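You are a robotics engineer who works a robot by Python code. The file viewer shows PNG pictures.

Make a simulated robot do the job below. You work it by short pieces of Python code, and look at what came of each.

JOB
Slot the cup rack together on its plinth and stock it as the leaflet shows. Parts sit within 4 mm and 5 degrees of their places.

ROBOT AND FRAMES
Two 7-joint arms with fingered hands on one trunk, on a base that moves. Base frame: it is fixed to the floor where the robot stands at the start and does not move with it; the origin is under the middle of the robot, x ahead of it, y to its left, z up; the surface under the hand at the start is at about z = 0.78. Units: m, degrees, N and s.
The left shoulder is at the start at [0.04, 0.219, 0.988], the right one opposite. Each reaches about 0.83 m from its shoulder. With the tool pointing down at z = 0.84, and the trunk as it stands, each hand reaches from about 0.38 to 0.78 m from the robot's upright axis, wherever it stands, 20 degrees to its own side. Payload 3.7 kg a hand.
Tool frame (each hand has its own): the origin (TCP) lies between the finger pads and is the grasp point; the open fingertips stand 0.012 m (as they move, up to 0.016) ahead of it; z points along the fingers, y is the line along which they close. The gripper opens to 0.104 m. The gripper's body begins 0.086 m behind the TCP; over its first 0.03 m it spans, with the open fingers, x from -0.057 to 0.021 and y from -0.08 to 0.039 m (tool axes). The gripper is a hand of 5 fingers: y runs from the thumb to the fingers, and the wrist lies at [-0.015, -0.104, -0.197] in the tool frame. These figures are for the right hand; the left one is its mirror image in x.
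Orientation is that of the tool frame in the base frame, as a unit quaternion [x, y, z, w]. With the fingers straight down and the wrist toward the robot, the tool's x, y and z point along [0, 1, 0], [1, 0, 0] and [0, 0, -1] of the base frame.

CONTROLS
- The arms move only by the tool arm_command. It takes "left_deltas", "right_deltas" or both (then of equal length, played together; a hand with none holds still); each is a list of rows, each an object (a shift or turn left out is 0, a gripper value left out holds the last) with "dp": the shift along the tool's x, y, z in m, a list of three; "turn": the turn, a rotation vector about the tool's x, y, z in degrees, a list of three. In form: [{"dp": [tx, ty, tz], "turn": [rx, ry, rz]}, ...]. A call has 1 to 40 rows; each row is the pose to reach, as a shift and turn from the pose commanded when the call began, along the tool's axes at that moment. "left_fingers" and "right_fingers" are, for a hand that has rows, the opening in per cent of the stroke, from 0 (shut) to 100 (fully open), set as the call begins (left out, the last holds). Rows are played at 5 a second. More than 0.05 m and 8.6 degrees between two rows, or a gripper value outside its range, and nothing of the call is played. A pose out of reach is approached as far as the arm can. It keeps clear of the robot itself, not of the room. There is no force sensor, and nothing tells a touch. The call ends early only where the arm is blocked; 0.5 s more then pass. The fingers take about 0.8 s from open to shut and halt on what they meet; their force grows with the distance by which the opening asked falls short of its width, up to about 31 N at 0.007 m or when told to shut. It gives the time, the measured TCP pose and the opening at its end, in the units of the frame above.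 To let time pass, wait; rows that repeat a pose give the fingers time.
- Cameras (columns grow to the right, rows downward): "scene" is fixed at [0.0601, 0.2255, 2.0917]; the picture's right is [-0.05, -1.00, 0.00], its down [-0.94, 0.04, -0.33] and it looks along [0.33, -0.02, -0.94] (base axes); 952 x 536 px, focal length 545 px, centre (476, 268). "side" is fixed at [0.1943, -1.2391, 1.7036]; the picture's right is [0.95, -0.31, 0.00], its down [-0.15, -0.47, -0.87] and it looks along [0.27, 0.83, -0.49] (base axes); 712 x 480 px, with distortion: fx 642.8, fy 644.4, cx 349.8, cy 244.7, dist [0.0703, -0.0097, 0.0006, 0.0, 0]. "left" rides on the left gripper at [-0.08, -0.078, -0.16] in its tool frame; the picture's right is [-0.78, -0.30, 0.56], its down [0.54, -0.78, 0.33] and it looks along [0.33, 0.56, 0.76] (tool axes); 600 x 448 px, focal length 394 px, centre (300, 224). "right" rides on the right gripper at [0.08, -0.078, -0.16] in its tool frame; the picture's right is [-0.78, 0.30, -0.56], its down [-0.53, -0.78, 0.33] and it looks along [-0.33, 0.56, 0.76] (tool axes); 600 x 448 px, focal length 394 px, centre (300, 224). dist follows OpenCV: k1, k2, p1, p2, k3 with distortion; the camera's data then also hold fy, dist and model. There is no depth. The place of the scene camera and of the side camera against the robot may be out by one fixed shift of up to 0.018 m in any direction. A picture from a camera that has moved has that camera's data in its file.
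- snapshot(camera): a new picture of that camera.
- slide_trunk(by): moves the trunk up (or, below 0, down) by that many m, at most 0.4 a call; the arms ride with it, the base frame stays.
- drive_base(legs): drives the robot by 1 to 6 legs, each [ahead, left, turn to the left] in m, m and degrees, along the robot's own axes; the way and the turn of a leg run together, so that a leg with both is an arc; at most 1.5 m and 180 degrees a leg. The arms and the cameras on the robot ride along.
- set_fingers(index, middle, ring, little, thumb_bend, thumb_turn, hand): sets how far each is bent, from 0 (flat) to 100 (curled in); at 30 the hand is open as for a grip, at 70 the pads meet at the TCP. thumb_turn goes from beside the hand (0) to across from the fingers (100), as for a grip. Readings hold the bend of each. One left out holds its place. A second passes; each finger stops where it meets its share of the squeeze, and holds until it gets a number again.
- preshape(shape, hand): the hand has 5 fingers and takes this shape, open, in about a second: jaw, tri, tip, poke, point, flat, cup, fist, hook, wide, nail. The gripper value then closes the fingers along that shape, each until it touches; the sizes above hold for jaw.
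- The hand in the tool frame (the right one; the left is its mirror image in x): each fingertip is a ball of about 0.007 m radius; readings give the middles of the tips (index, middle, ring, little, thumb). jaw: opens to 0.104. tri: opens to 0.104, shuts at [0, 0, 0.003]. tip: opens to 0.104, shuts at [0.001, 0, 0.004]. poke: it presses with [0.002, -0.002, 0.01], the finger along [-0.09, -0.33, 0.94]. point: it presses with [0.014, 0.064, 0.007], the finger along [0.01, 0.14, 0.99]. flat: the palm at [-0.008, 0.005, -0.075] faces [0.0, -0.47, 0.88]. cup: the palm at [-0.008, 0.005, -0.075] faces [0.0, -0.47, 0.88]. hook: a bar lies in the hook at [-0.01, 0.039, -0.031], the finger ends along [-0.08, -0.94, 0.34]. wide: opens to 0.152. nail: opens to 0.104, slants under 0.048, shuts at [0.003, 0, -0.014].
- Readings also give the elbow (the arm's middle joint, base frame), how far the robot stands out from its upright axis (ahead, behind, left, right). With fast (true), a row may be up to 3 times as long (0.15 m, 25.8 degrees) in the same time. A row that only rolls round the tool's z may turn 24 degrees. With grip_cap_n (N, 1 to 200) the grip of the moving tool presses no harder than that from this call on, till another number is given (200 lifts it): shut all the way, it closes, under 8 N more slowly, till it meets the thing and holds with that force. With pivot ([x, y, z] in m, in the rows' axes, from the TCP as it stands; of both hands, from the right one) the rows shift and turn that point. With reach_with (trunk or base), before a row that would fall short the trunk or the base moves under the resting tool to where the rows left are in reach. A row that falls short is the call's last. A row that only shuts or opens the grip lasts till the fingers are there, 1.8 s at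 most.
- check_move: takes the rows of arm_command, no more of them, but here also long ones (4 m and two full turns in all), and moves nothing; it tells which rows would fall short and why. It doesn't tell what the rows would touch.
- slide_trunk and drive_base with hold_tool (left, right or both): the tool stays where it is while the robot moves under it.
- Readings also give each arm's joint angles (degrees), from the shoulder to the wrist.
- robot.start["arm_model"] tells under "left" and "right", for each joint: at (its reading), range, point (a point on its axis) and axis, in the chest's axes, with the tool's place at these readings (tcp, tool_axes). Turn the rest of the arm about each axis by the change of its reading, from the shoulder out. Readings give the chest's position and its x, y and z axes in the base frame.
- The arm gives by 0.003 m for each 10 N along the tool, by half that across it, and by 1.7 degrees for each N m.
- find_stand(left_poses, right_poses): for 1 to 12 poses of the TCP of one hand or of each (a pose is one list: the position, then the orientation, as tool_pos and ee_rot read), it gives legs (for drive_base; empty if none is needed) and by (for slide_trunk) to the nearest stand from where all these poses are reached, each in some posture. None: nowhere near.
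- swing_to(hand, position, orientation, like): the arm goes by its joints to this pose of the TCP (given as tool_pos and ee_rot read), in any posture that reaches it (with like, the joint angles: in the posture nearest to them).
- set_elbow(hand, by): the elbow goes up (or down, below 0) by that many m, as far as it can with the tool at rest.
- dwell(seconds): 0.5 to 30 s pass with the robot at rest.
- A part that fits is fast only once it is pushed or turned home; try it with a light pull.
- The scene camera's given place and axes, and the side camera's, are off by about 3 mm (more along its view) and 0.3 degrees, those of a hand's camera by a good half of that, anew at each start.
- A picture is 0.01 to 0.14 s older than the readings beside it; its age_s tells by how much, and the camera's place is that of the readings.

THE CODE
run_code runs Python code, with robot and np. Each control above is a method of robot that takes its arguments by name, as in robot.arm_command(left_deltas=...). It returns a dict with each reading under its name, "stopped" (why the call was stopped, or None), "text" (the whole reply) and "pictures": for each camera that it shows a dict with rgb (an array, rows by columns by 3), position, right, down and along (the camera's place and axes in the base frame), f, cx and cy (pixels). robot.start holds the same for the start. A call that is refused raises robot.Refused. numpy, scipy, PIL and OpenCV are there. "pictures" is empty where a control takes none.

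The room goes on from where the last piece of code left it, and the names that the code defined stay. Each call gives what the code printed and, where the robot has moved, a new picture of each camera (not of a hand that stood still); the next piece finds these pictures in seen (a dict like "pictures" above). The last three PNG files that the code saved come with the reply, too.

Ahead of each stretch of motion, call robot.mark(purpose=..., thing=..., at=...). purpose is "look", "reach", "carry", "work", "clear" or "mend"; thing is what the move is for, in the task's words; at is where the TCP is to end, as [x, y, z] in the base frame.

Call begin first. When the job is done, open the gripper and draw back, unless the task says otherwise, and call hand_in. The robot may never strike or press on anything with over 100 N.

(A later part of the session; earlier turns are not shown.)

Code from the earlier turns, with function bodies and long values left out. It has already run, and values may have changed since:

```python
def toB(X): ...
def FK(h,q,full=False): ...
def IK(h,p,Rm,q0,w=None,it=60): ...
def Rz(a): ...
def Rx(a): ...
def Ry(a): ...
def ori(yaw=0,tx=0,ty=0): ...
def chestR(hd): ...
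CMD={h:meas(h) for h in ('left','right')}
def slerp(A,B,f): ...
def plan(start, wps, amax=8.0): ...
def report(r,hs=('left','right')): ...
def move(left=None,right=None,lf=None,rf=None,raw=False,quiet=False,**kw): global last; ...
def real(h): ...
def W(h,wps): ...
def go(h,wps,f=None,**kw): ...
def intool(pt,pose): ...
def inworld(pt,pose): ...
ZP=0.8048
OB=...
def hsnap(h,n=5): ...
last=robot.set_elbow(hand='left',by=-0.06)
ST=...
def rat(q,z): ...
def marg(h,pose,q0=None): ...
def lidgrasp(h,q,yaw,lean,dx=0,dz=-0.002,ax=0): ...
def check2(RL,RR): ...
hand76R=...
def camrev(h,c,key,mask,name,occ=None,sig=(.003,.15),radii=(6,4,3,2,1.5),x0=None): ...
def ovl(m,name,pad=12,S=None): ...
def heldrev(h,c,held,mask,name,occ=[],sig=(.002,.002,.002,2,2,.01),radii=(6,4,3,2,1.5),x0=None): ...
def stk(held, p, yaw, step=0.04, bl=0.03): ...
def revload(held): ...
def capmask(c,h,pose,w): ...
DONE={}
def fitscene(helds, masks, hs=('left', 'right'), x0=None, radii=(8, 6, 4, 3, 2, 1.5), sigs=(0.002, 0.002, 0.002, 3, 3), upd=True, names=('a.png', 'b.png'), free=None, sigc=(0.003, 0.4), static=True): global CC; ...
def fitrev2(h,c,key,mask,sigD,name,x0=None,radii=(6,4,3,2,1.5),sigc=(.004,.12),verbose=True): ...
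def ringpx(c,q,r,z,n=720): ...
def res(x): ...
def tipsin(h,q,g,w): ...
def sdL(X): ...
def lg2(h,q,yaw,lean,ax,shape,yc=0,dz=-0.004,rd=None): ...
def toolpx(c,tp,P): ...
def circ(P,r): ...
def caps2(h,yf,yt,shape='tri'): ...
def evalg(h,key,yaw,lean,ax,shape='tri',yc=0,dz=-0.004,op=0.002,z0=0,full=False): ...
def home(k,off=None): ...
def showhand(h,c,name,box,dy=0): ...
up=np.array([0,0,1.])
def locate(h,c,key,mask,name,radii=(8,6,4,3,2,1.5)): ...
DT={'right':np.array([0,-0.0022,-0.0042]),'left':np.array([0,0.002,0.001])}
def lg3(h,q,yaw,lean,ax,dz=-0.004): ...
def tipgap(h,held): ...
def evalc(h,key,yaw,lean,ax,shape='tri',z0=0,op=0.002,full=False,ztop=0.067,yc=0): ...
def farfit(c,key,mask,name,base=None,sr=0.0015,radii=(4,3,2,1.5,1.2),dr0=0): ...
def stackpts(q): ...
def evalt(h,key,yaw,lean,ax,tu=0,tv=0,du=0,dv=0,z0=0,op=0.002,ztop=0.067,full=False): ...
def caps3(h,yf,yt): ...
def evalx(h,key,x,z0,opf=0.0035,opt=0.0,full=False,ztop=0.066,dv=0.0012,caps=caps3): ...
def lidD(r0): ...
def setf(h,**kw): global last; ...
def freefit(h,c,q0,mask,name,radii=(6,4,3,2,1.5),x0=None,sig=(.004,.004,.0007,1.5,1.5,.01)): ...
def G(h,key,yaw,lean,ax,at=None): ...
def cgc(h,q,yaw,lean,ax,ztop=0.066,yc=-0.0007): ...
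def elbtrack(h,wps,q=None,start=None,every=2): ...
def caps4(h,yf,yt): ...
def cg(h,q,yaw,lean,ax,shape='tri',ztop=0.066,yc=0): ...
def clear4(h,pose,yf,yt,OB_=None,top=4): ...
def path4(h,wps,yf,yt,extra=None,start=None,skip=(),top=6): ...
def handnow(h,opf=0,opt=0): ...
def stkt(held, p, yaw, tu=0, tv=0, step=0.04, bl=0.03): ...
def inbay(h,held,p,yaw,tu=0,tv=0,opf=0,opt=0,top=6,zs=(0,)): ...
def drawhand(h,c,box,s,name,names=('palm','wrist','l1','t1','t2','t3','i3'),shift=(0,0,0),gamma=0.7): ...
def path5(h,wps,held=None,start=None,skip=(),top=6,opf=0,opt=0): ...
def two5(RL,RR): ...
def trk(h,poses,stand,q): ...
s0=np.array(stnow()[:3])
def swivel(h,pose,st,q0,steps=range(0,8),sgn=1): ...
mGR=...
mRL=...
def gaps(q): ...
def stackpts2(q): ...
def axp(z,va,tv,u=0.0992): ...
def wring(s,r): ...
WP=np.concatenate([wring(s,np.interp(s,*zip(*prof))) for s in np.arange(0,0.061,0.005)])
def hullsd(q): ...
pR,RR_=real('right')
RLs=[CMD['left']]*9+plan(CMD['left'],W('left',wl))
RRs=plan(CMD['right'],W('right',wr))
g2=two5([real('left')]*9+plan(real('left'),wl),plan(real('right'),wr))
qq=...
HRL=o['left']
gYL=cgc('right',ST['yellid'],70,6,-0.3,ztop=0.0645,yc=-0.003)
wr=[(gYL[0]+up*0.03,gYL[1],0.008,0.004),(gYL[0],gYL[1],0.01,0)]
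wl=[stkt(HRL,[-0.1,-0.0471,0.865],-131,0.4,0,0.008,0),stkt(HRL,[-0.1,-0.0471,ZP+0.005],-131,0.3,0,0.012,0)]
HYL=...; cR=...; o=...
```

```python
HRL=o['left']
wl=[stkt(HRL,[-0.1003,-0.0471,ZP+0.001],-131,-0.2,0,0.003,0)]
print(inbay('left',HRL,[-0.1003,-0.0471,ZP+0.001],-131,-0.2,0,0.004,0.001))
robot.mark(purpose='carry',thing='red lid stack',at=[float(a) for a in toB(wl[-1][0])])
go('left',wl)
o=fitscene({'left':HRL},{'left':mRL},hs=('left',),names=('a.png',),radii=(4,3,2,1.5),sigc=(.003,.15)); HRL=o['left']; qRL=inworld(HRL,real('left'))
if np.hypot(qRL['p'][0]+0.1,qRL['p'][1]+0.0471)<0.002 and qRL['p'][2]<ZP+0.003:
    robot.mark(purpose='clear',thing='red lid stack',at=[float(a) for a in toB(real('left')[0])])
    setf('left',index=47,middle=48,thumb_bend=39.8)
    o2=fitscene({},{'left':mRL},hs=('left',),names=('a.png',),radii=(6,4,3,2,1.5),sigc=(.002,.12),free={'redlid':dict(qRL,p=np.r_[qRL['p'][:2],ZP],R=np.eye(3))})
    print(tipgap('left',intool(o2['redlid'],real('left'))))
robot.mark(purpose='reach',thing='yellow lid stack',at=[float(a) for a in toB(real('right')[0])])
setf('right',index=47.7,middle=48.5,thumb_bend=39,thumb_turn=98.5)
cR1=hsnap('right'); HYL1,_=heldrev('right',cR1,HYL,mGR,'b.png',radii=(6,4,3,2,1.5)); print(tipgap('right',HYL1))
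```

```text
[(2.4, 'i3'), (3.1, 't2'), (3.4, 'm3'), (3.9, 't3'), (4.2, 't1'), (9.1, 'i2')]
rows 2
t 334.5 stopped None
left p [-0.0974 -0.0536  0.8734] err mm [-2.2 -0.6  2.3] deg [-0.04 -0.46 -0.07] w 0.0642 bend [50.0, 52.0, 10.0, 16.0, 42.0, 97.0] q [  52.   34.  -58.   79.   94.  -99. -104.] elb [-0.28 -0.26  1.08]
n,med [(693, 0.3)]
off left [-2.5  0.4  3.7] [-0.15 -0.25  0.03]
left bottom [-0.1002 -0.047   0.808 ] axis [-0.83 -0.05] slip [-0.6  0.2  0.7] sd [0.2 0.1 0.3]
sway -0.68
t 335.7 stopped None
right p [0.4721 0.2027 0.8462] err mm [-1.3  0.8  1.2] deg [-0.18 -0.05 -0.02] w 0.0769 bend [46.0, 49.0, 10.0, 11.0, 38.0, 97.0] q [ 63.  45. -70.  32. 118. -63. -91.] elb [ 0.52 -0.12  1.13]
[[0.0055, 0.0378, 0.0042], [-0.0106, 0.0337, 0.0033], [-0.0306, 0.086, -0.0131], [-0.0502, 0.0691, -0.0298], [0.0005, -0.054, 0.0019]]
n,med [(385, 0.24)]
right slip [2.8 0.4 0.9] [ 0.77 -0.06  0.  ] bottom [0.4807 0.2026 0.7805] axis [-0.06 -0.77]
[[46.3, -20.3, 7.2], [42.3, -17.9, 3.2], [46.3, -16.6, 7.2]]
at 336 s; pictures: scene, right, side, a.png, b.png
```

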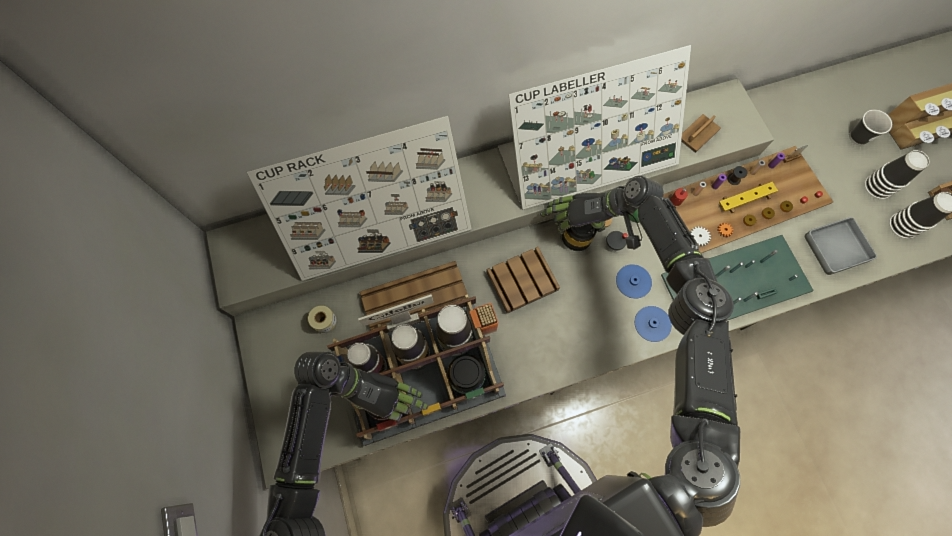

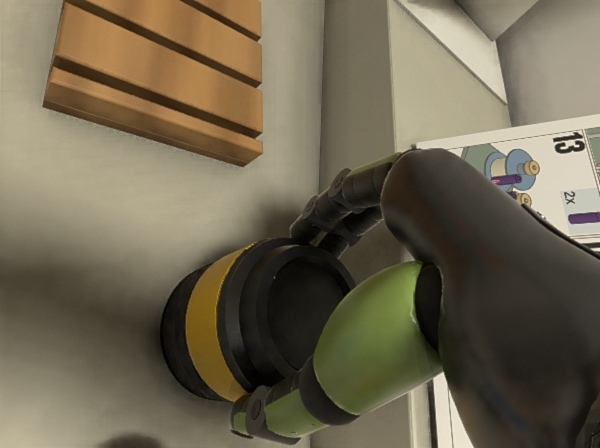

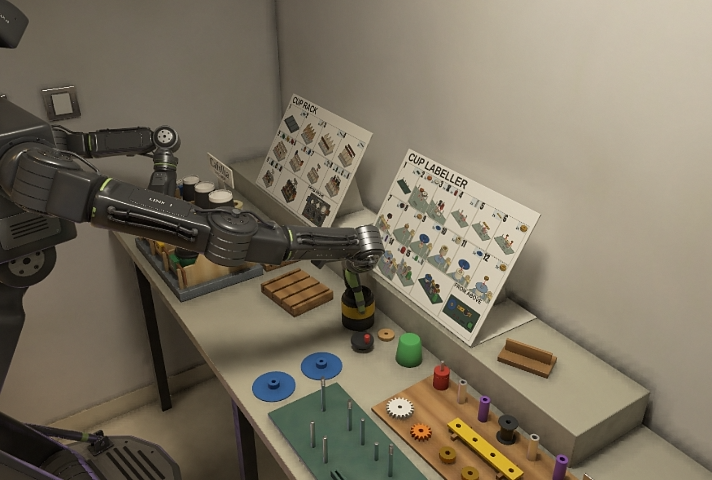

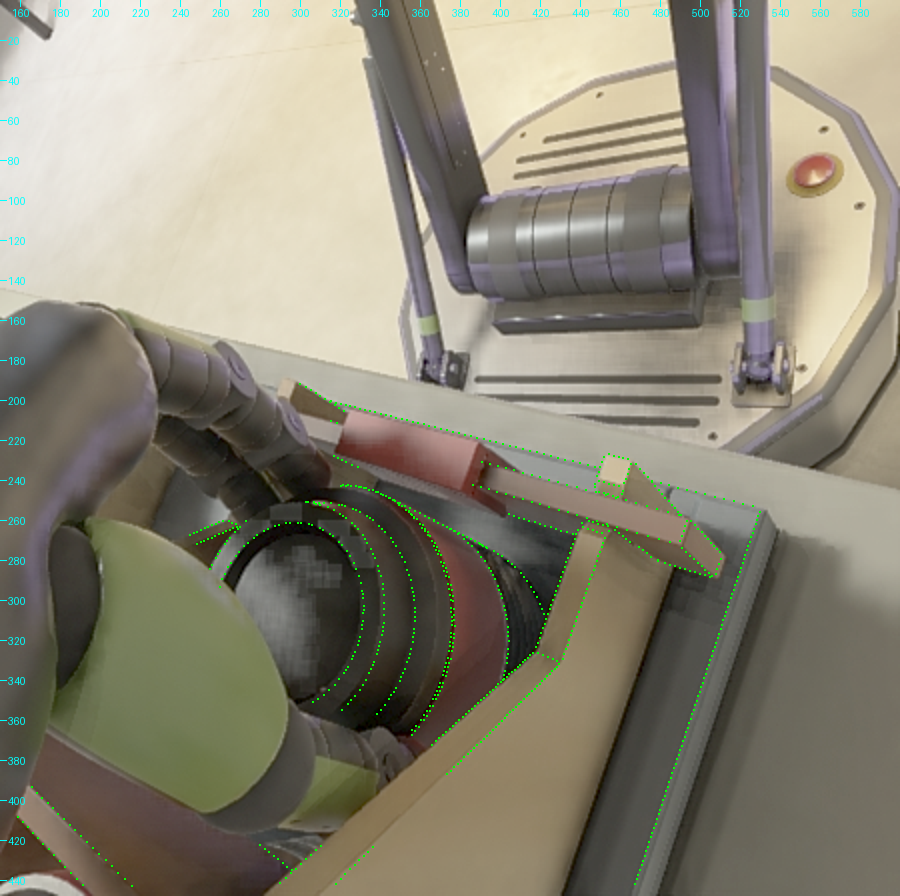

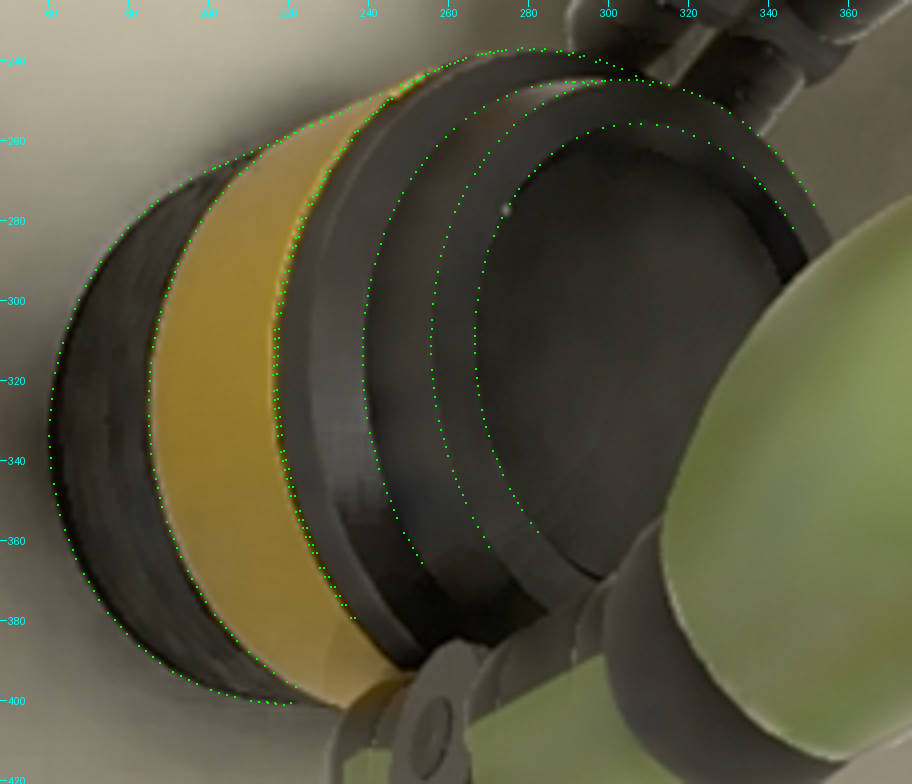

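```python
robot.mark(purpose='clear',thing='red lid stack',at=[float(a) for a in toB(real('left')[0])])
setf('left',index=47,middle=48.5,thumb_bend=40)
o2=fitscene({},{'left':mRL},hs=('left',),names=('a.png',),radii=(6,4,3,2,1.5),sigc=(.002,.12),free={'redlid':dict(qRL,p=np.r_[qRL['p'][:2],ZP],R=np.eye(3))})
print(tipgap('left',intool(o2['redlid'],real('left'))))
print(last['right_bend'],last['right_fingertips'])
cR1=hsnap('right'); HYL1,_=heldrev('right',cR1,HYL1,mGR,'b.png',radii=(6,4,3,2,1.5)); print(tipgap('right',HYL1))
```

```text
t 336.7 stopped None
left p [-0.0991 -0.0531  0.8721] err mm [-4.  -0.1  1. ] deg [ 0.01 -0.36 -0.07] w 0.0696 bend [47.0, 48.0, 10.0, 13.0, 42.0, 98.0] q [  52.   34.  -58.   79.   94.  -99. -104.] elb [-0.28 -0.26  1.08]
[[-0.0062, 0.037, 0.0043], [0.0113, 0.0355, 0.0033], [0.0315, 0.087, -0.013], [0.0491, 0.0691, -0.0295], [-0.0014, -0.0481, 0.0028]]
n,med [(702, 0.39)]
off left [-2.2  0.6  2.6] [-0.2  -0.28 -0.02]
redlid bottom [-0.0998 -0.0467  0.8064] axis [-0.28 -0.1 ] slip [0.4 0.2 1.6] sd [0.3 0.1 0.3]
sway -0.76
[[45.1, -20.9, 11.0], [43.8, -19.2, 9.7], [40.9, -17.3, 6.8]]
[46.0, 49.0, 10.0, 11.0, 38.0, 97.0] [[0.0055, 0.0378, 0.0042], [-0.0106, 0.0337, 0.0033], [-0.0306, 0.086, -0.0131], [-0.0502, 0.0691, -0.0298], [0.0005, -0.054, 0.0019]]
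n,med [(381, 0.26)]
right slip [-0.2 -0.3  0.6] [ 0.83 -0.69  0.  ] bottom [0.4815 0.2034 0.7811] axis [-0.76 -1.6 ]
[[46.3, -20.5, 7.3], [42.3, -18.4, 3.3], [46.3, -17.5, 7.2]]
at 337 s; pictures: scene, left, side, a.png, b.png
```

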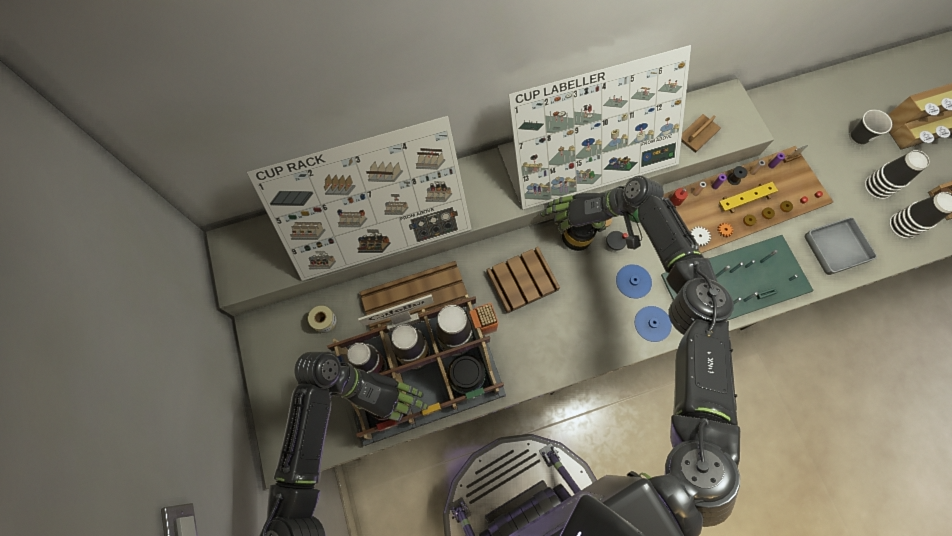

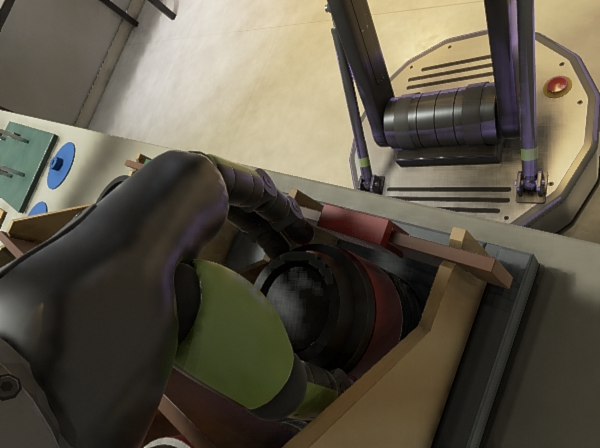

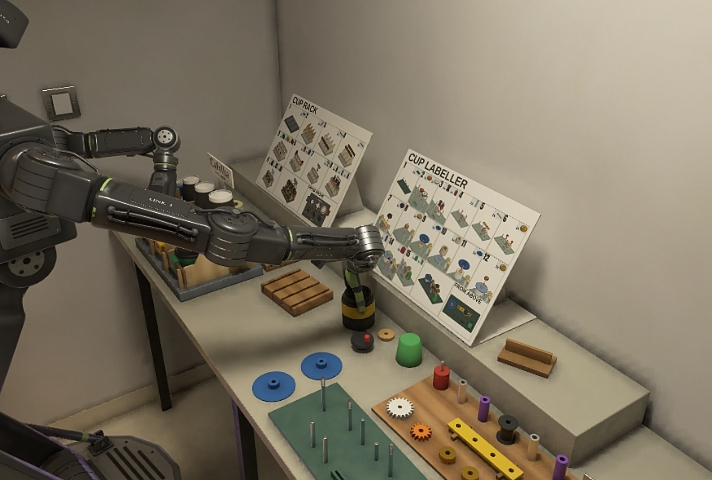

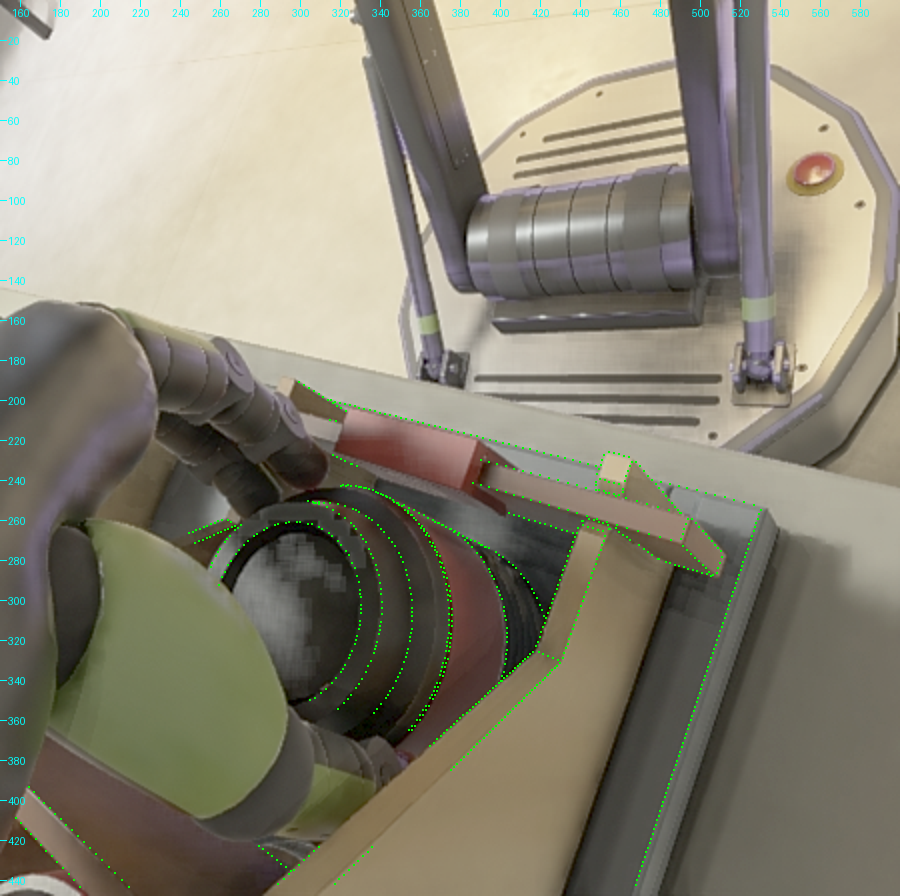

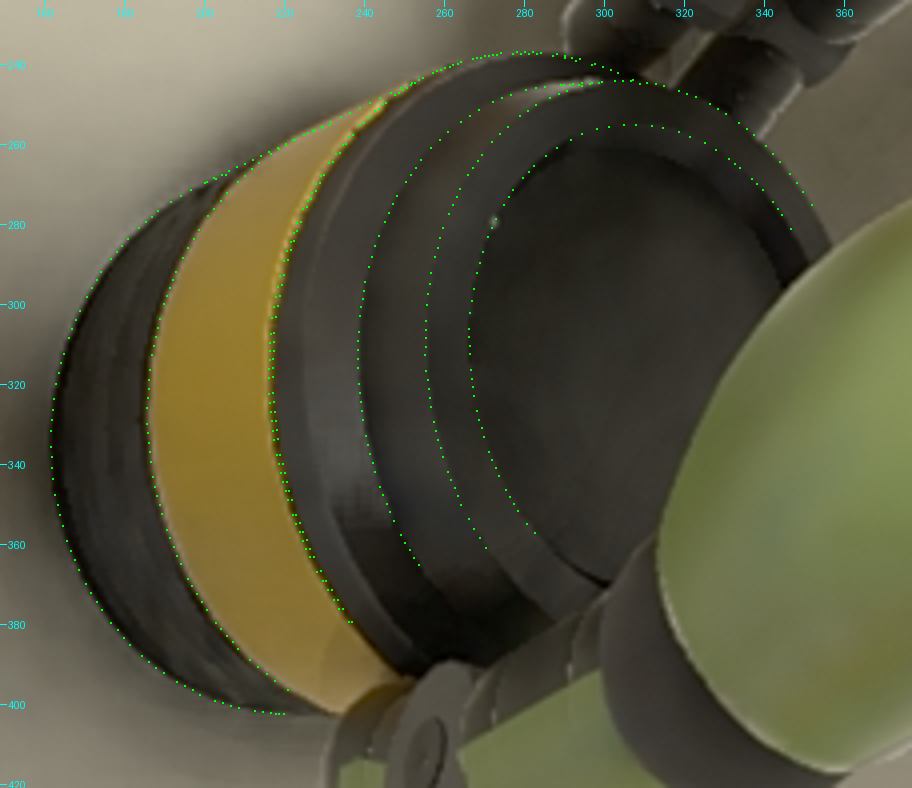

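```python
q=o2['redlid']; q['R']=np.eye(3); q['p'][2]=ZP; DONE['redlid']=q; OB['redlid']=hullsd(q)
cR2=hsnap('right'); HYL2,_=heldrev('right',cR2,HYL1,mGR,None,radii=(3,2,1.5))
showhand('right',cR2,'a.png',(200,170,400,448)); showhand('right',cR,'b.png',(200,170,400,448))
print(np.round((HYL2['p']+HYL2['R']@[0,0,0.063]-DT['right'])*1000,1))
```

```text
n,med [(379, 0.26)]
right slip [ 0. -0.  0.] [0.   0.01 0.  ] bottom [0.4815 0.2034 0.7811] axis [-0.75 -1.6 ]
[-2.5 -7.9  3.2]
at 337 s; pictures: a.png, b.png
```

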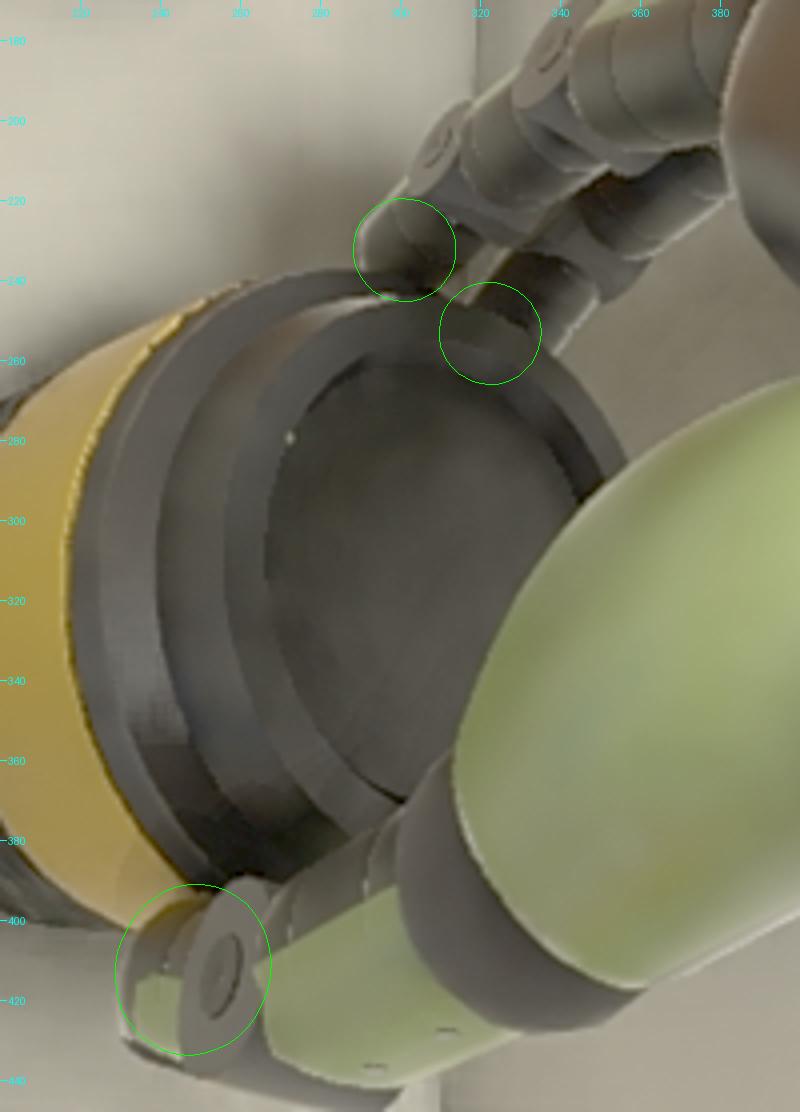

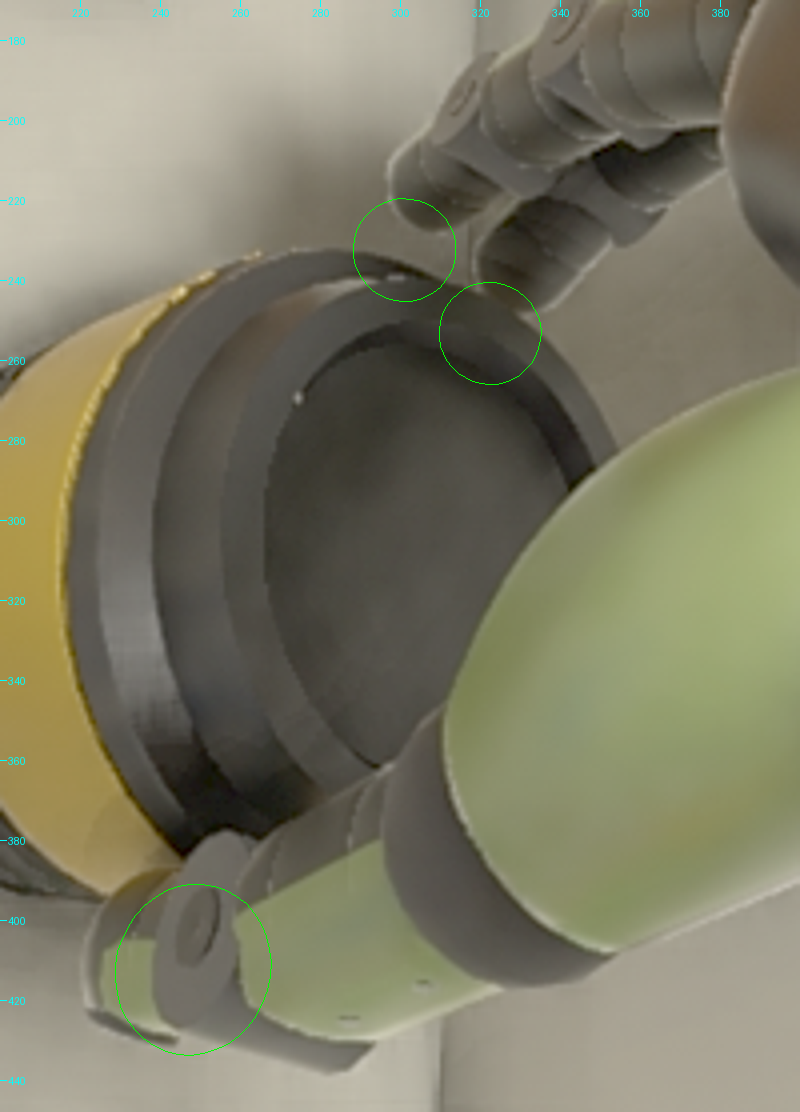

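```python
HYL=HYL2
pL,RL_=real('left')
def pose(p,yaw,lean=0,ax=0,h='left'): return np.array(p,float),Rz(yaw)@Ry(lean if h=='left' else -lean)@Rx(ax)@ori(0)
for P_,yaw,lean,ax in (([-0.15,-0.14,1.0],-45,15,15),([-0.14,-0.13,1.02],-20,15,20),([-0.16,-0.10,1.05],-30,20,25),([-0.14,-0.12,1.05],-50,25,15),([-0.17,-0.12,1.04],-10,15,30)):
    e=pose(P_,yaw,lean,ax)
    wl=[(pL+[-0.0005,0.0008,0.006],RL_,0.004,0.002),(pL+[0.002,-0.002,0.03],RL_,0.012,0.006),(pL+[0.0,-0.025,0.085],RL_,0.025,0.02),(e[0],e[1],0.04,0)]
    a,_=trk('left',plan(real('left'),wl),s0,last['left_joint angles']); print(P_,yaw,lean,ax,'min u',round(a[:,0].min(),3),'margin',round(a[:,3].min()),np.round(a[-1,:4],2)); path5('left',wl,top=5)
```

```text
[-0.15, -0.14, 1.0] -45 15 15 min u -0.392 margin 5 [-0.39 -0.5   1.27  4.71]
left 18 rows [(-0.7, 'redlid', 't3', 0), (2.4, 'rack', 't2', 0), (2.5, 'tags', 'i3', 0), (15.5, 'redcup', 'wrist', 0), (38.9, 'blue', 't2', 0)]
[-0.14, -0.13, 1.02] -20 15 20 min u -0.393 margin 0 [-0.39 -0.49  1.23  0.  ]
left 21 rows [(-0.7, 'redlid', 't3', 0), (2.4, 'rack', 't2', 0), (2.5, 'tags', 'i3', 0), (15.5, 'redcup', 'wrist', 0), (38.9, 'blue', 't2', 0)]
[-0.16, -0.1, 1.05] -30 20 25 min u -0.393 margin 1 [-0.39 -0.5   1.26  1.08]
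left 20 rows [(-0.7, 'redlid', 't3', 0), (2.4, 'rack', 't2', 0), (2.5, 'tags', 'i3', 0), (15.5, 'redcup', 'wrist', 0), (38.9, 'blue', 't2', 0)]
[-0.14, -0.12, 1.05] -50 25 15 min u -0.393 margin 2 [-0.39 -0.49  1.26  1.75]
left 18 rows [(-0.7, 'redlid', 't3', 0), (2.4, 'rack', 't2', 0), (2.5, 'tags', 'i3', 0), (15.5, 'redcup', 'wrist', 0), (38.9, 'blue', 't2', 1)]
[-0.17, -0.12, 1.04] -10 15 30 min u -0.393 margin 0 [-0.39 -0.51  1.25  0.  ]
left 22 rows [(-0.7, 'redlid', 't3', 0), (2.4, 'rack', 't2', 0), (2.6, 'tags', 'i3', 0), (15.5, 'redcup', 'wrist', 0), (38.9, 'blue', 't2', 0)]
at 337 s; pictures: none, as the robot has not moved
```

```python
def lw(e,mid):
    return [(pL+[-0.0007,0.0007,0.005],RL_,0.004,0.002),(pL+[0.001,-0.002,0.03],RL_,0.012,0.006),(pL+[-0.002,-0.025,0.075],Rz(5)@RL_,0.025,0.02)]+[(*m,0.04,0.02) for m in mid]+[(e[0],e[1],0.04,0)]
for e,mid in ((pose([-0.22,-0.09,0.95],12,4),[pose([-0.11,-0.11,0.955],-60,4),pose([-0.13,-0.11,0.955],-10,4)]),
              (pose([-0.21,-0.08,0.96],15,20),[pose([-0.105,-0.10,0.955],-60,14),pose([-0.13,-0.10,0.96],-10,20)]),
              (pose([-0.20,-0.10,0.96],20,30,-5),[pose([-0.105,-0.10,0.955],-60,20,-3),pose([-0.13,-0.105,0.96],-5,28,-5)])):
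    wl=lw(e,mid); a,_=trk('left',plan(real('left'),wl),s0,last['left_joint angles']); print('min u',round(a[:,0].min(),3),'margin',round(a[:,3].min()),np.round(a[-1,:4],2)); path5('left',wl[2:],start=wl[2][:2],top=5)
```

```text
min u -0.374 margin 7 [-0.37 -0.43  1.12 13.79]
left 19 rows [(29.6, 'rack', 'r3', 15), (36.7, 'redcup', 'r3', 12), (37.3, 'blue', 'r3', 16), (52.7, 'redlid', 't3', 0), (62.0, 'yelcup', 'r3', 8)]
min u -0.367 margin 5 [-0.33 -0.36  1.06 11.24]
left 20 rows [(28.9, 'redcup', 'r3', 13), (31.3, 'rack', 't3', 0), (37.7, 'blue', 'r3', 17), (52.8, 'redlid', 't3', 0), (54.2, 'yelcup', 'r3', 9)]
min u -0.363 margin 0 [-0.33 -0.3   1.11  0.  ]
left 21 rows [(30.9, 'redcup', 'r3', 13), (31.3, 'rack', 't3', 0), (42.5, 'blue', 'r3', 16), (52.9, 'redlid', 't3', 0), (53.8, 'yelcup', 'r3', 9)]
at 337 s; pictures: none, as the robot has not moved
```

```python
def lw(e,mid):
    return [(pL+[-0.0007,0.0007,0.005],RL_,0.004,0.002),(pL+[0.001,-0.002,0.03],RL_,0.012,0.006),(pL+[0.002,-0.012,0.075],Rz(3)@Ry(-3)@RL_,0.025,0.02)]+[(*m,0.04,0.03) for m in mid]+[(e[0],e[1],0.04,0)]
for e,mid in ((pose([-0.21,0.12,1.03],-50,25),[pose([-0.095,-0.04,1.01],-110,18),pose([-0.14,0.04,1.035],-75,25)]),
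              (pose([-0.2,0.13,1.03],-40,25),[pose([-0.085,-0.04,1.01],-115,20),pose([-0.13,0.04,1.04],-80,25)]),
              (pose([-0.21,0.14,1.02],-45,20),[pose([-0.09,-0.035,1.015],-118,15),pose([-0.14,0.045,1.04],-85,18)])):
    wl=lw(e,mid); a,_=trk('left',plan(real('left'),wl),s0,last['left_joint angles']); print('min u',round(a[:,0].min(),3),np.round(a[a[:,0].argmin(),:3],2),'margin',round(a[:,3].min()),np.round(a[-1,:4],2)); path5('left',wl[2:],start=wl[2][:2],top=5)
```

```text
min u -0.336 [-0.34 -0.31  1.11] margin 13 [-0.32 -0.27  1.12 48.31]
left 12 rows [(1.6, 'sign', 'r3', 7), (21.3, 'rack', 't3', 0), (39.0, 'redcup', 'i3', 6), (46.0, 'yelcup', 'r3', 5), (54.9, 'redlid', 't3', 0)]
min u -0.332 [-0.33 -0.3   1.11] margin 13 [-0.31 -0.26  1.12 47.01]
left 14 rows [(4.0, 'sign', 'r3', 8), (21.7, 'rack', 't3', 0), (44.3, 'redcup', 'i3', 6), (49.5, 'yelcup', 'r3', 5), (55.1, 'redlid', 't3', 0)]
min u -0.321 [-0.32 -0.27  1.13] margin 13 [-0.3  -0.25  1.13 48.33]
left 13 rows [(-0.2, 'sign', 'r3', 7), (22.3, 'rack', 't3', 0), (44.9, 'redcup', 'i3', 5), (50.5, 'yelcup', 'r3', 4), (55.4, 'blue', 't3', 0)]
at 337 s; pictures: none, as the robot has not moved
```

```python
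def lower(h,pz,st,q,dz):
    su,sv,hd=st; Rc=chestR(hd); pc=np.array([su,sv,last['chest position'][2]]); p=Rc.T@(pz[0]-pc); Rm=Rc.T@pz[1]; z0=(Rc@FK(h,q,True)[2][3]+pc)[2]
    for k in range(60):
        q,e=IK(h,p,Rm,q-np.array([0,1,-2.2,0,0,0,0]),it=40); el=Rc@FK(h,q,True)[2][3]+pc
        if el[2]<z0+dz: break
    return q,el
e1=pose([-0.093,-0.06,0.965],-118,20)
wl=[(pL+[-0.0007,0.0007,0.005],RL_,0.004,0.002),(pL+[0.001,-0.002,0.03],RL_,0.012,0.006),(pL+[0.002,-0.006,0.062],Rz(2)@RL_,0.02,0.012),(e1[0],e1[1],0.025,0)]
a,q1=trk('left',plan(real('left'),wl),s0,last['left_joint angles']); print(np.round(a[:,:4],3)); path5('left',wl,top=5)
q2,el=lower('left',e1,s0,q1,-0.06); print(np.round(q2),np.round(el,3))
for e,mid in ((pose([-0.22,-0.08,0.96],5,12),[pose([-0.12,-0.09,0.965],-55,18)]),(pose([-0.23,-0.07,0.96],0,15),[pose([-0.14,-0.085,0.965],-60,18)])):
    w2=[(*m,0.04,0.03) for m in mid]+[(*e,0.04,0)]; a,_=trk('left',plan(e1,w2),s0,q2); print('min u',round(a[:,0].min(),3),np.round(a[a[:,0].argmin(),:3],2),'margin',round(a[:,3].min()),np.round(a[-1,:4],2)); path5('left',w2,start=e1,top=5)
```

```text
[[-0.276 -0.253  1.077 15.399]
 [-0.277 -0.253  1.079 14.996]
 [-0.279 -0.253  1.082 14.17 ]
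 [-0.282 -0.252  1.086 13.408]
 [-0.286 -0.253  1.091 12.617]
 [-0.298 -0.265  1.093 15.285]
 [-0.314 -0.288  1.092 21.283]
 [-0.326 -0.309  1.091 27.055]
 [-0.33  -0.318  1.09  29.57 ]]
left 9 rows [(-0.6, 'redlid', 't3', 0), (2.2, 'rack', 't2', 0), (2.5, 'tags', 'i3', 0), (15.5, 'redcup', 'wrist', 0), (38.9, 'blue', 't2', 0)]
[  35.   35.  -23.  102.   89. -102.  -91.] [-0.279 -0.313  1.028]
min u -0.294 [-0.29 -0.39  1.01] margin 11 [-0.26 -0.4   0.97 14.09]
left 17 rows [(24.2, 'redcup', 'r3', 10), (30.5, 'blue', 'r3', 13), (31.3, 'rack', 't3', 0), (52.7, 'yelcup', 'r3', 6), (63.8, 'redlid', 'i3', 10)]
min u -0.3 [-0.3  -0.4   1.01] margin 14 [-0.26 -0.4   0.98 16.3 ]
left 17 rows [(24.2, 'redcup', 'r3', 9), (27.7, 'blue', 'r3', 13), (31.0, 'rack', 't3', 0), (59.2, 'yelcup', 'r3', 5), (64.0, 'redlid', 'i3', 9)]
at 337 s; pictures: none, as the robot has not moved
```

```python
e1=pose([-0.093,-0.06,0.955],-128,12)
wl=[(pL+[-0.0007,0.0007,0.005],RL_,0.004,0.002),(pL+[0.001,-0.001,0.03],RL_,0.012,0.006),(pL+[0.002,-0.004,0.058],RL_,0.02,0.01),(e1[0],e1[1],0.02,0)]
a,q1=trk('left',plan(real('left'),wl),s0,last['left_joint angles']); print(np.round(a[-1,:4],3)); path5('left',wl,top=5)
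q2,el=lower('left',e1,s0,q1,-0.045); print(np.round(q2),np.round(el,3))
w2=[(*pose([-0.125,-0.085,0.965],-60,18),0.04,0.03),(*pose([-0.23,-0.07,0.96],0,15),0.04,0)]; a2,_=trk('left',plan(e1,w2),s0,q2); print('min u',round(a2[:,0].min(),3),np.round(a2[a2[:,0].argmin(),:3],2),'margin',round(a2[:,3].min()))
pR,RR_=real('right'); wr=[(pR+[-0.001,-0.004,0.03],RR_,0.008,0)]
if a[:,0].min()>-0.312 and check2(plan(CMD['left'],W('left',wl)),plan(CMD['right'],W('right',wr))):
    robot.mark(purpose='clear',thing='red lid stack (left hand); the right hand lifts the yellow lid stack',at=[float(a) for a in toB(e1[0])])
    move(left=W('left',wl),right=W('right',wr))
    cR2=hsnap('right'); HYL3,_=heldrev('right',cR2,HYL,mGR,'b.png',sig=(.002,.002,.004,2,2,.01),radii=(6,4,3,2,1.5)); print(last['right_fingertips'],tipgap('right',HYL3))
    o2=fitscene({},{'left':mRL},hs=('left',),names=('a.png',),radii=(6,4,3,2,1.5),sigc=(.003,.2),free={'redlid':DONE['redlid']})
```

```text
[-0.309 -0.279  1.093 17.818]
left 8 rows [(-0.6, 'redlid', 't3', 0), (2.2, 'rack', 't2', 0), (2.4, 'tags', 'i3', 0), (15.5, 'redcup', 'wrist', 0), (38.9, 'blue', 't2', 0)]
[  43.   32.  -32.   92.   91. -110.  -96.] [-0.271 -0.279  1.046]
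min u -0.309 [-0.31 -0.4   1.02] margin 7
every row is in reach
rows 8
t 338.9 stopped None
left p [-0.0921 -0.0613  0.952 ] err mm [-1.3 -0.7 -0.4] deg [ 0.26 -0.21  0.03] w 0.0693 bend [47.0, 48.0, 10.0, 13.0, 44.0, 98.0] q [ 52.  42. -50.  94. 102. -96. -97.] elb [-0.31 -0.28  1.1 ]
right p [0.4708 0.1985 0.8759] err mm [-1.6  0.6  0.9] deg [-0.33 -0.12 -0.03] w 0.0768 bend [46.0, 49.0, 10.0, 11.0, 38.0, 97.0] q [ 65.  50. -74.  41. 119. -62. -86.] elb [ 0.55 -0.13  1.15]
n,med [(389, 0.28)]
right slip [-0.   0.  -0.1] [ 0.04 -0.01  0.  ] bottom [0.4805 0.1995 0.811 ] axis [-0.76 -1.65]
[[0.0055, 0.0378, 0.0042], [-0.0106, 0.0337, 0.0033], [-0.0306, 0.086, -0.0131], [-0.0502, 0.0691, -0.0298], [0.0005, -0.054, 0.0019]] [[46.3, -20.4, 7.3], [42.3, -18.3, 3.2], [46.3, -17.4, 7.2]]
n,med [(986, 0.27)]
off left [-3.   0.8  2.2] [ 0.01 -0.28  0.26]
redlid bottom [-0.0993 -0.0472  0.8063] axis [-0.13  0.02] slip [ 0.5 -0.5  1.5] sd [0.2 0.1 0.2]
sway -0.71
at 339 s; pictures: scene, right, left, side, b.png, a.png
```

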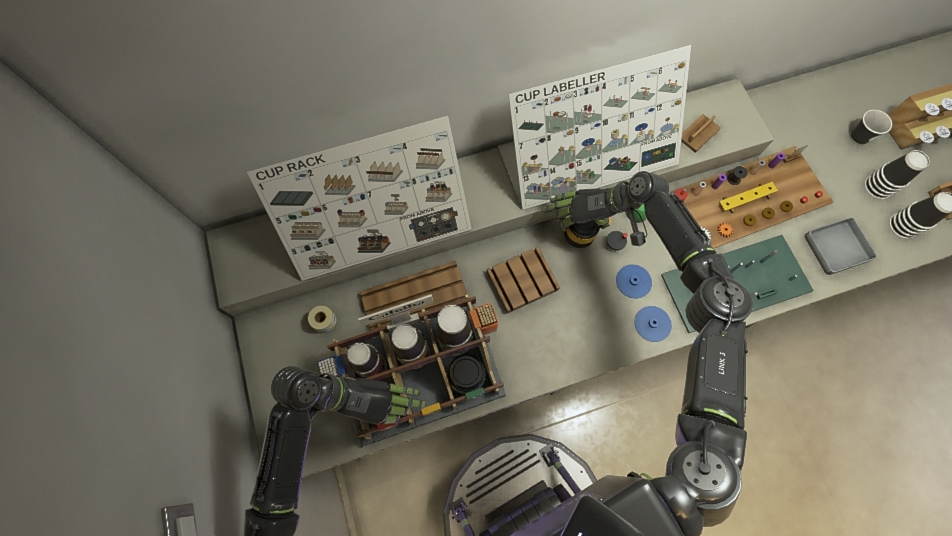

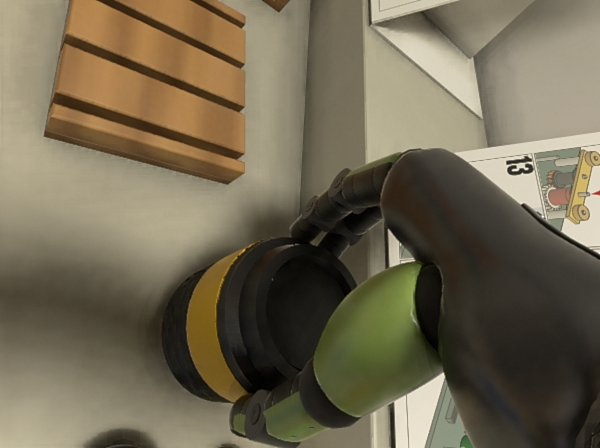

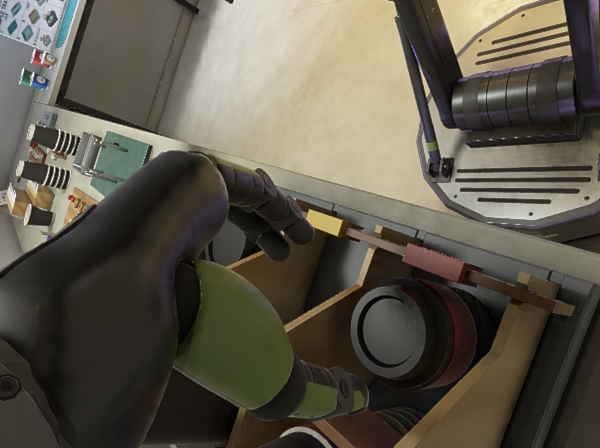

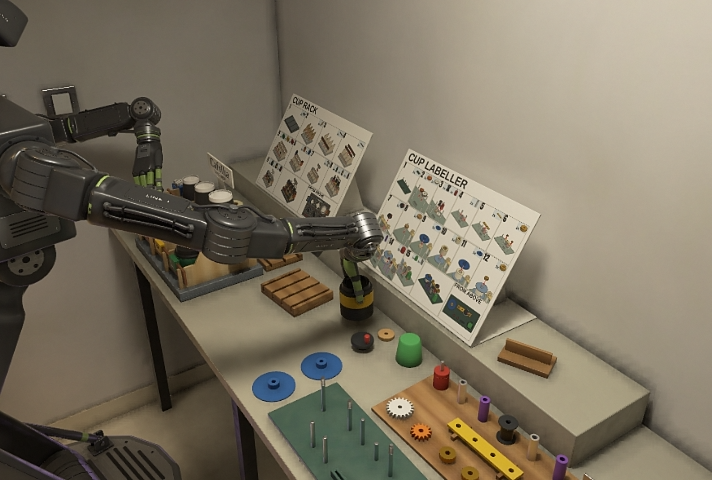

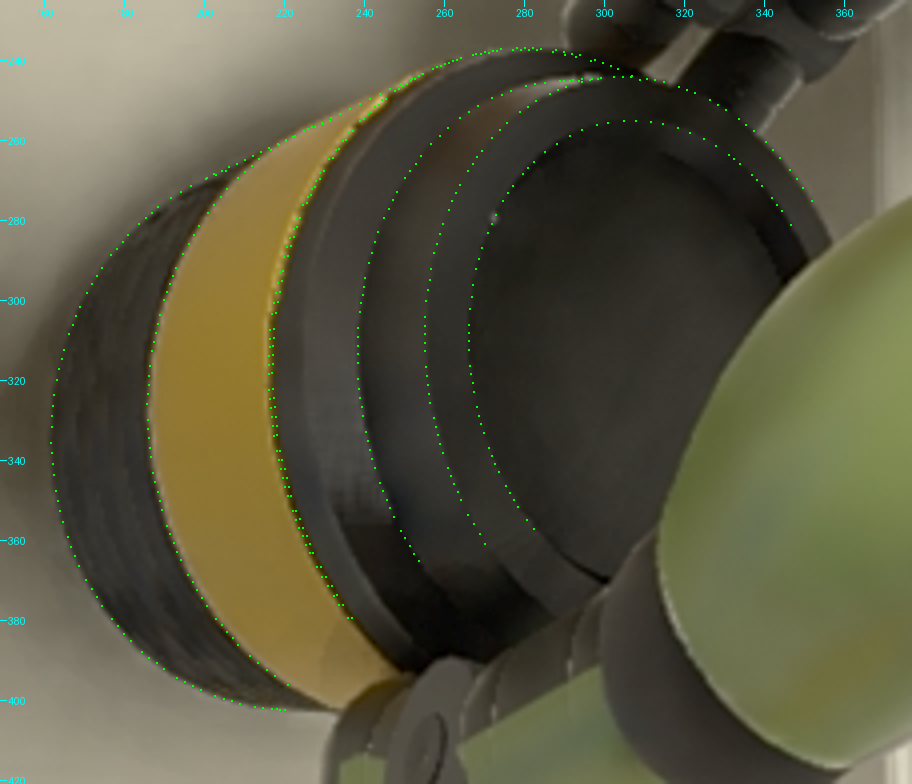

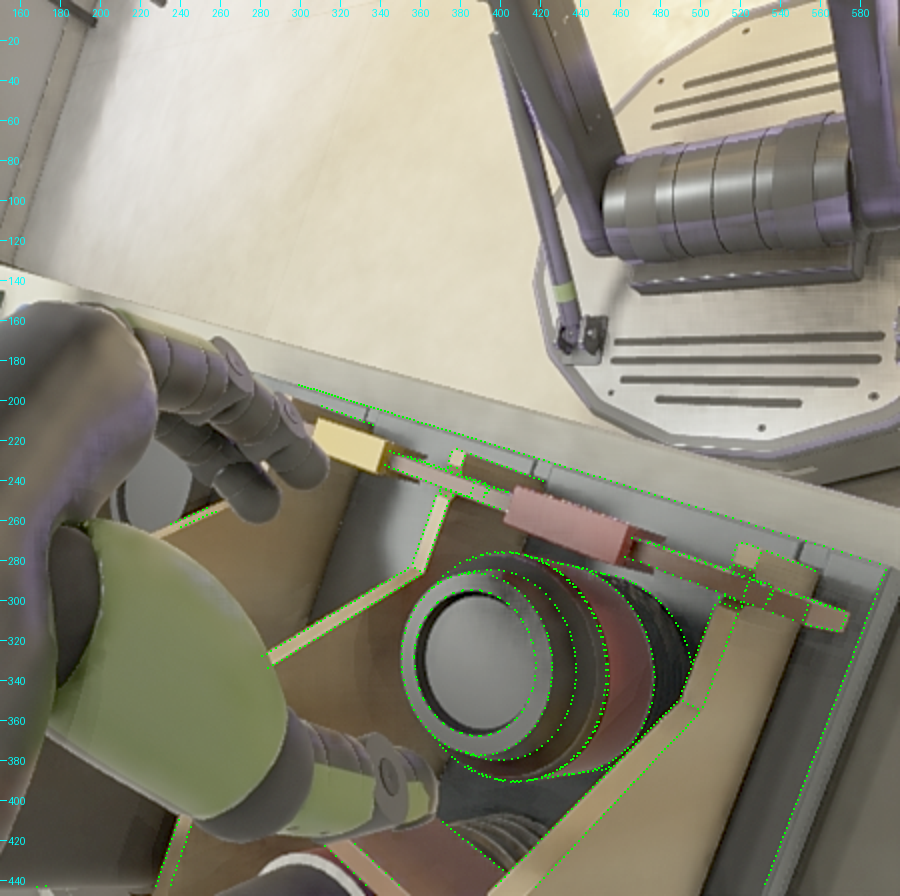

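```python
HYL=HYL3; del OB['yellid']
q=o2['redlid']; q['R']=np.eye(3); q['p'][2]=ZP; DONE['redlid']=q; OB['redlid']=hullsd(q)
def inbay2(h,held,p,yaw,tu=0,tv=0,opf=0,opt=0,zs=(0,.01,.02,.035)):
    w=stkt(held,p,yaw,tu,tv); P,r,nm=handnow(h,opf,opt); X=P@w[1].T+w[0]; k=nm!='wrist'; out=[]
    for ob in ('rack','tags','redlid','grnlid','yelcup','grncup','redcup'):
        d=np.min([OB[ob](X[k]+[0,0,z])-r[k] for z in zs],0)
        out+=[(round(float(d[nm[k]==n].min())*1000,1),ob,str(n)) for n in set(nm[k])]
    Wp=WP@w[1].T+w[0]
    return sorted(out)[:6],[round(float(OB[ob](Wp).min())*1000,1) for ob in ('yelcup','grncup')]
for yaw in (129,132,135):
    for tu,du in ((-0.8,-0.0005),(-1.8,-0.0005)):
        print(yaw,tu,inbay2('right',HYL,[du,-0.0471,ZP+0.004],yaw,tu,0,0.004,0.001))
```

```text
129 -0.8 ([(-1.0, 'rack', 't2'), (-0.2, 'rack', 't3'), (2.5, 'rack', 't1'), (3.3, 'rack', 'm3'), (3.8, 'rack', 'i3'), (5.5, 'redlid', 'r3')], [16.1, 21.3])
129 -1.8 ([(0.4, 'rack', 't2'), (1.2, 'rack', 't3'), (2.2, 'rack', 'm3'), (3.3, 'rack', 'i3'), (4.5, 'rack', 't1'), (4.5, 'redlid', 'r3')], [15.1, 24.2])
132 -0.8 ([(0.4, 'rack', 't2'), (1.2, 'rack', 't3'), (2.9, 'rack', 't1'), (3.0, 'rack', 'i3'), (3.9, 'rack', 'm3'), (6.7, 'tags', 'i3')], [14.3, 21.3])
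132 -1.8 ([(1.9, 'rack', 't2'), (2.5, 'rack', 'i3'), (2.7, 'rack', 't3'), (2.8, 'rack', 'm3'), (4.9, 'rack', 't1'), (7.7, 'tags', 'i3')], [13.3, 24.1])
135 -0.8 ([(2.0, 'rack', 't2'), (2.5, 'rack', 'i3'), (2.8, 'rack', 't3'), (3.5, 'rack', 't1'), (4.6, 'tags', 'i3'), (4.7, 'rack', 'm3')], [12.5, 21.4])
135 -1.8 ([(2.0, 'rack', 'i3'), (3.4, 'rack', 't2'), (3.5, 'rack', 'm3'), (4.2, 'rack', 't3'), (5.6, 'rack', 't1'), (5.6, 'tags', 'i3')], [11.5, 24.4])
at 339 s; pictures: none, as the robot has not moved
```

```python
eL=pose([-0.23,-0.07,0.96],0,15)
robot.mark(purpose='clear',thing='red lid stack',at=[float(a) for a in toB(eL[0])])
last=robot.set_elbow(hand='left',by=-0.06); report(last,('left',))
wl=[(*pose([-0.125,-0.085,0.967],-60,18),0.04,0.03),(*eL,0.04,0)]
a,_=trk('left',plan(real('left'),wl),s0,last['left_joint angles']); print('min u',round(a[:,0].min(),3),np.round(a[a[:,0].argmin(),:3],2),'margin',round(a[:,3].min())); path5('left',wl,top=5)
by=inworld(HYL,real('right'))['p']
wr=[stkt(HYL,by+[-0.012,-0.035,0.04],74,0,0,0.03,0.03),stkt(HYL,[0.34,0.0,0.895],100,0,0,0.04,0.05),stkt(HYL,[0.19,-0.108,0.903],125,0,0,0.04,0.04),stkt(HYL,[0.02,-0.105,0.902],134,0,0,0.035,0.025),stkt(HYL,[0.0,-0.075,0.888],134,-1,-1,0.02,0.012),stkt(HYL,[0,-0.0495,0.876],134,-1.3,-1.5,0.012,0)]
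path5('right',wr,HYL,top=8); b,_=trk('right',plan(real('right'),wr),s0,last['right_joint angles']); print('margin',round(b[:,3].min()),np.round(b[-1],3))
print(two5(plan(real('left'),wl),plan(real('right'),wr))); check2(plan(CMD['left'],W('left',wl)),plan(CMD['right'],W('right',wr)))
```

```text
t 339.9 stopped None
left p [-0.0919 -0.0615  0.9521] err mm [-1.1 -0.9 -0.3] deg [ 0.11 -0.26  0.01] w 0.0693 bend [47.0, 48.0, 10.0, 13.0, 44.0, 98.0] q [  40.   31.  -28.   94.   88. -112.  -96.] elb [-0.27 -0.28  1.04]
min u -0.29 [-0.29 -0.39  1.01] margin 5
left 18 rows [(21.5, 'redcup', 'r3', 11), (22.5, 'rack', 't3', 0), (28.1, 'blue', 'r3', 14), (54.1, 'yelcup', 'r3', 7), (56.8, 'redlid', 't3', 0)]
right 22 rows [(7.9, 'load-rack', '', 21), (8.0, 'load-tags', '', 21), (9.1, 'rack', 't3', 21), (15.7, 'load-grnlid', '', 15), (20.4, 'load-yelcup', '', 21), (26.4, 'load-redlid', '', 21), (36.7, 'leaf2', 'r3', 0), (36.9, 'load-table', '', 0)]
margin 23 [ 0.348 -0.062  1.143 35.558  0.   ]
[491. 470. 442. 401. 359. 322. 293. 269. 252. 242. 226. 217. 200. 165. 133. 101.  79.  71.  76.  84.  93. 100.]
every row is in reach
at 340 s; pictures: scene, side
```

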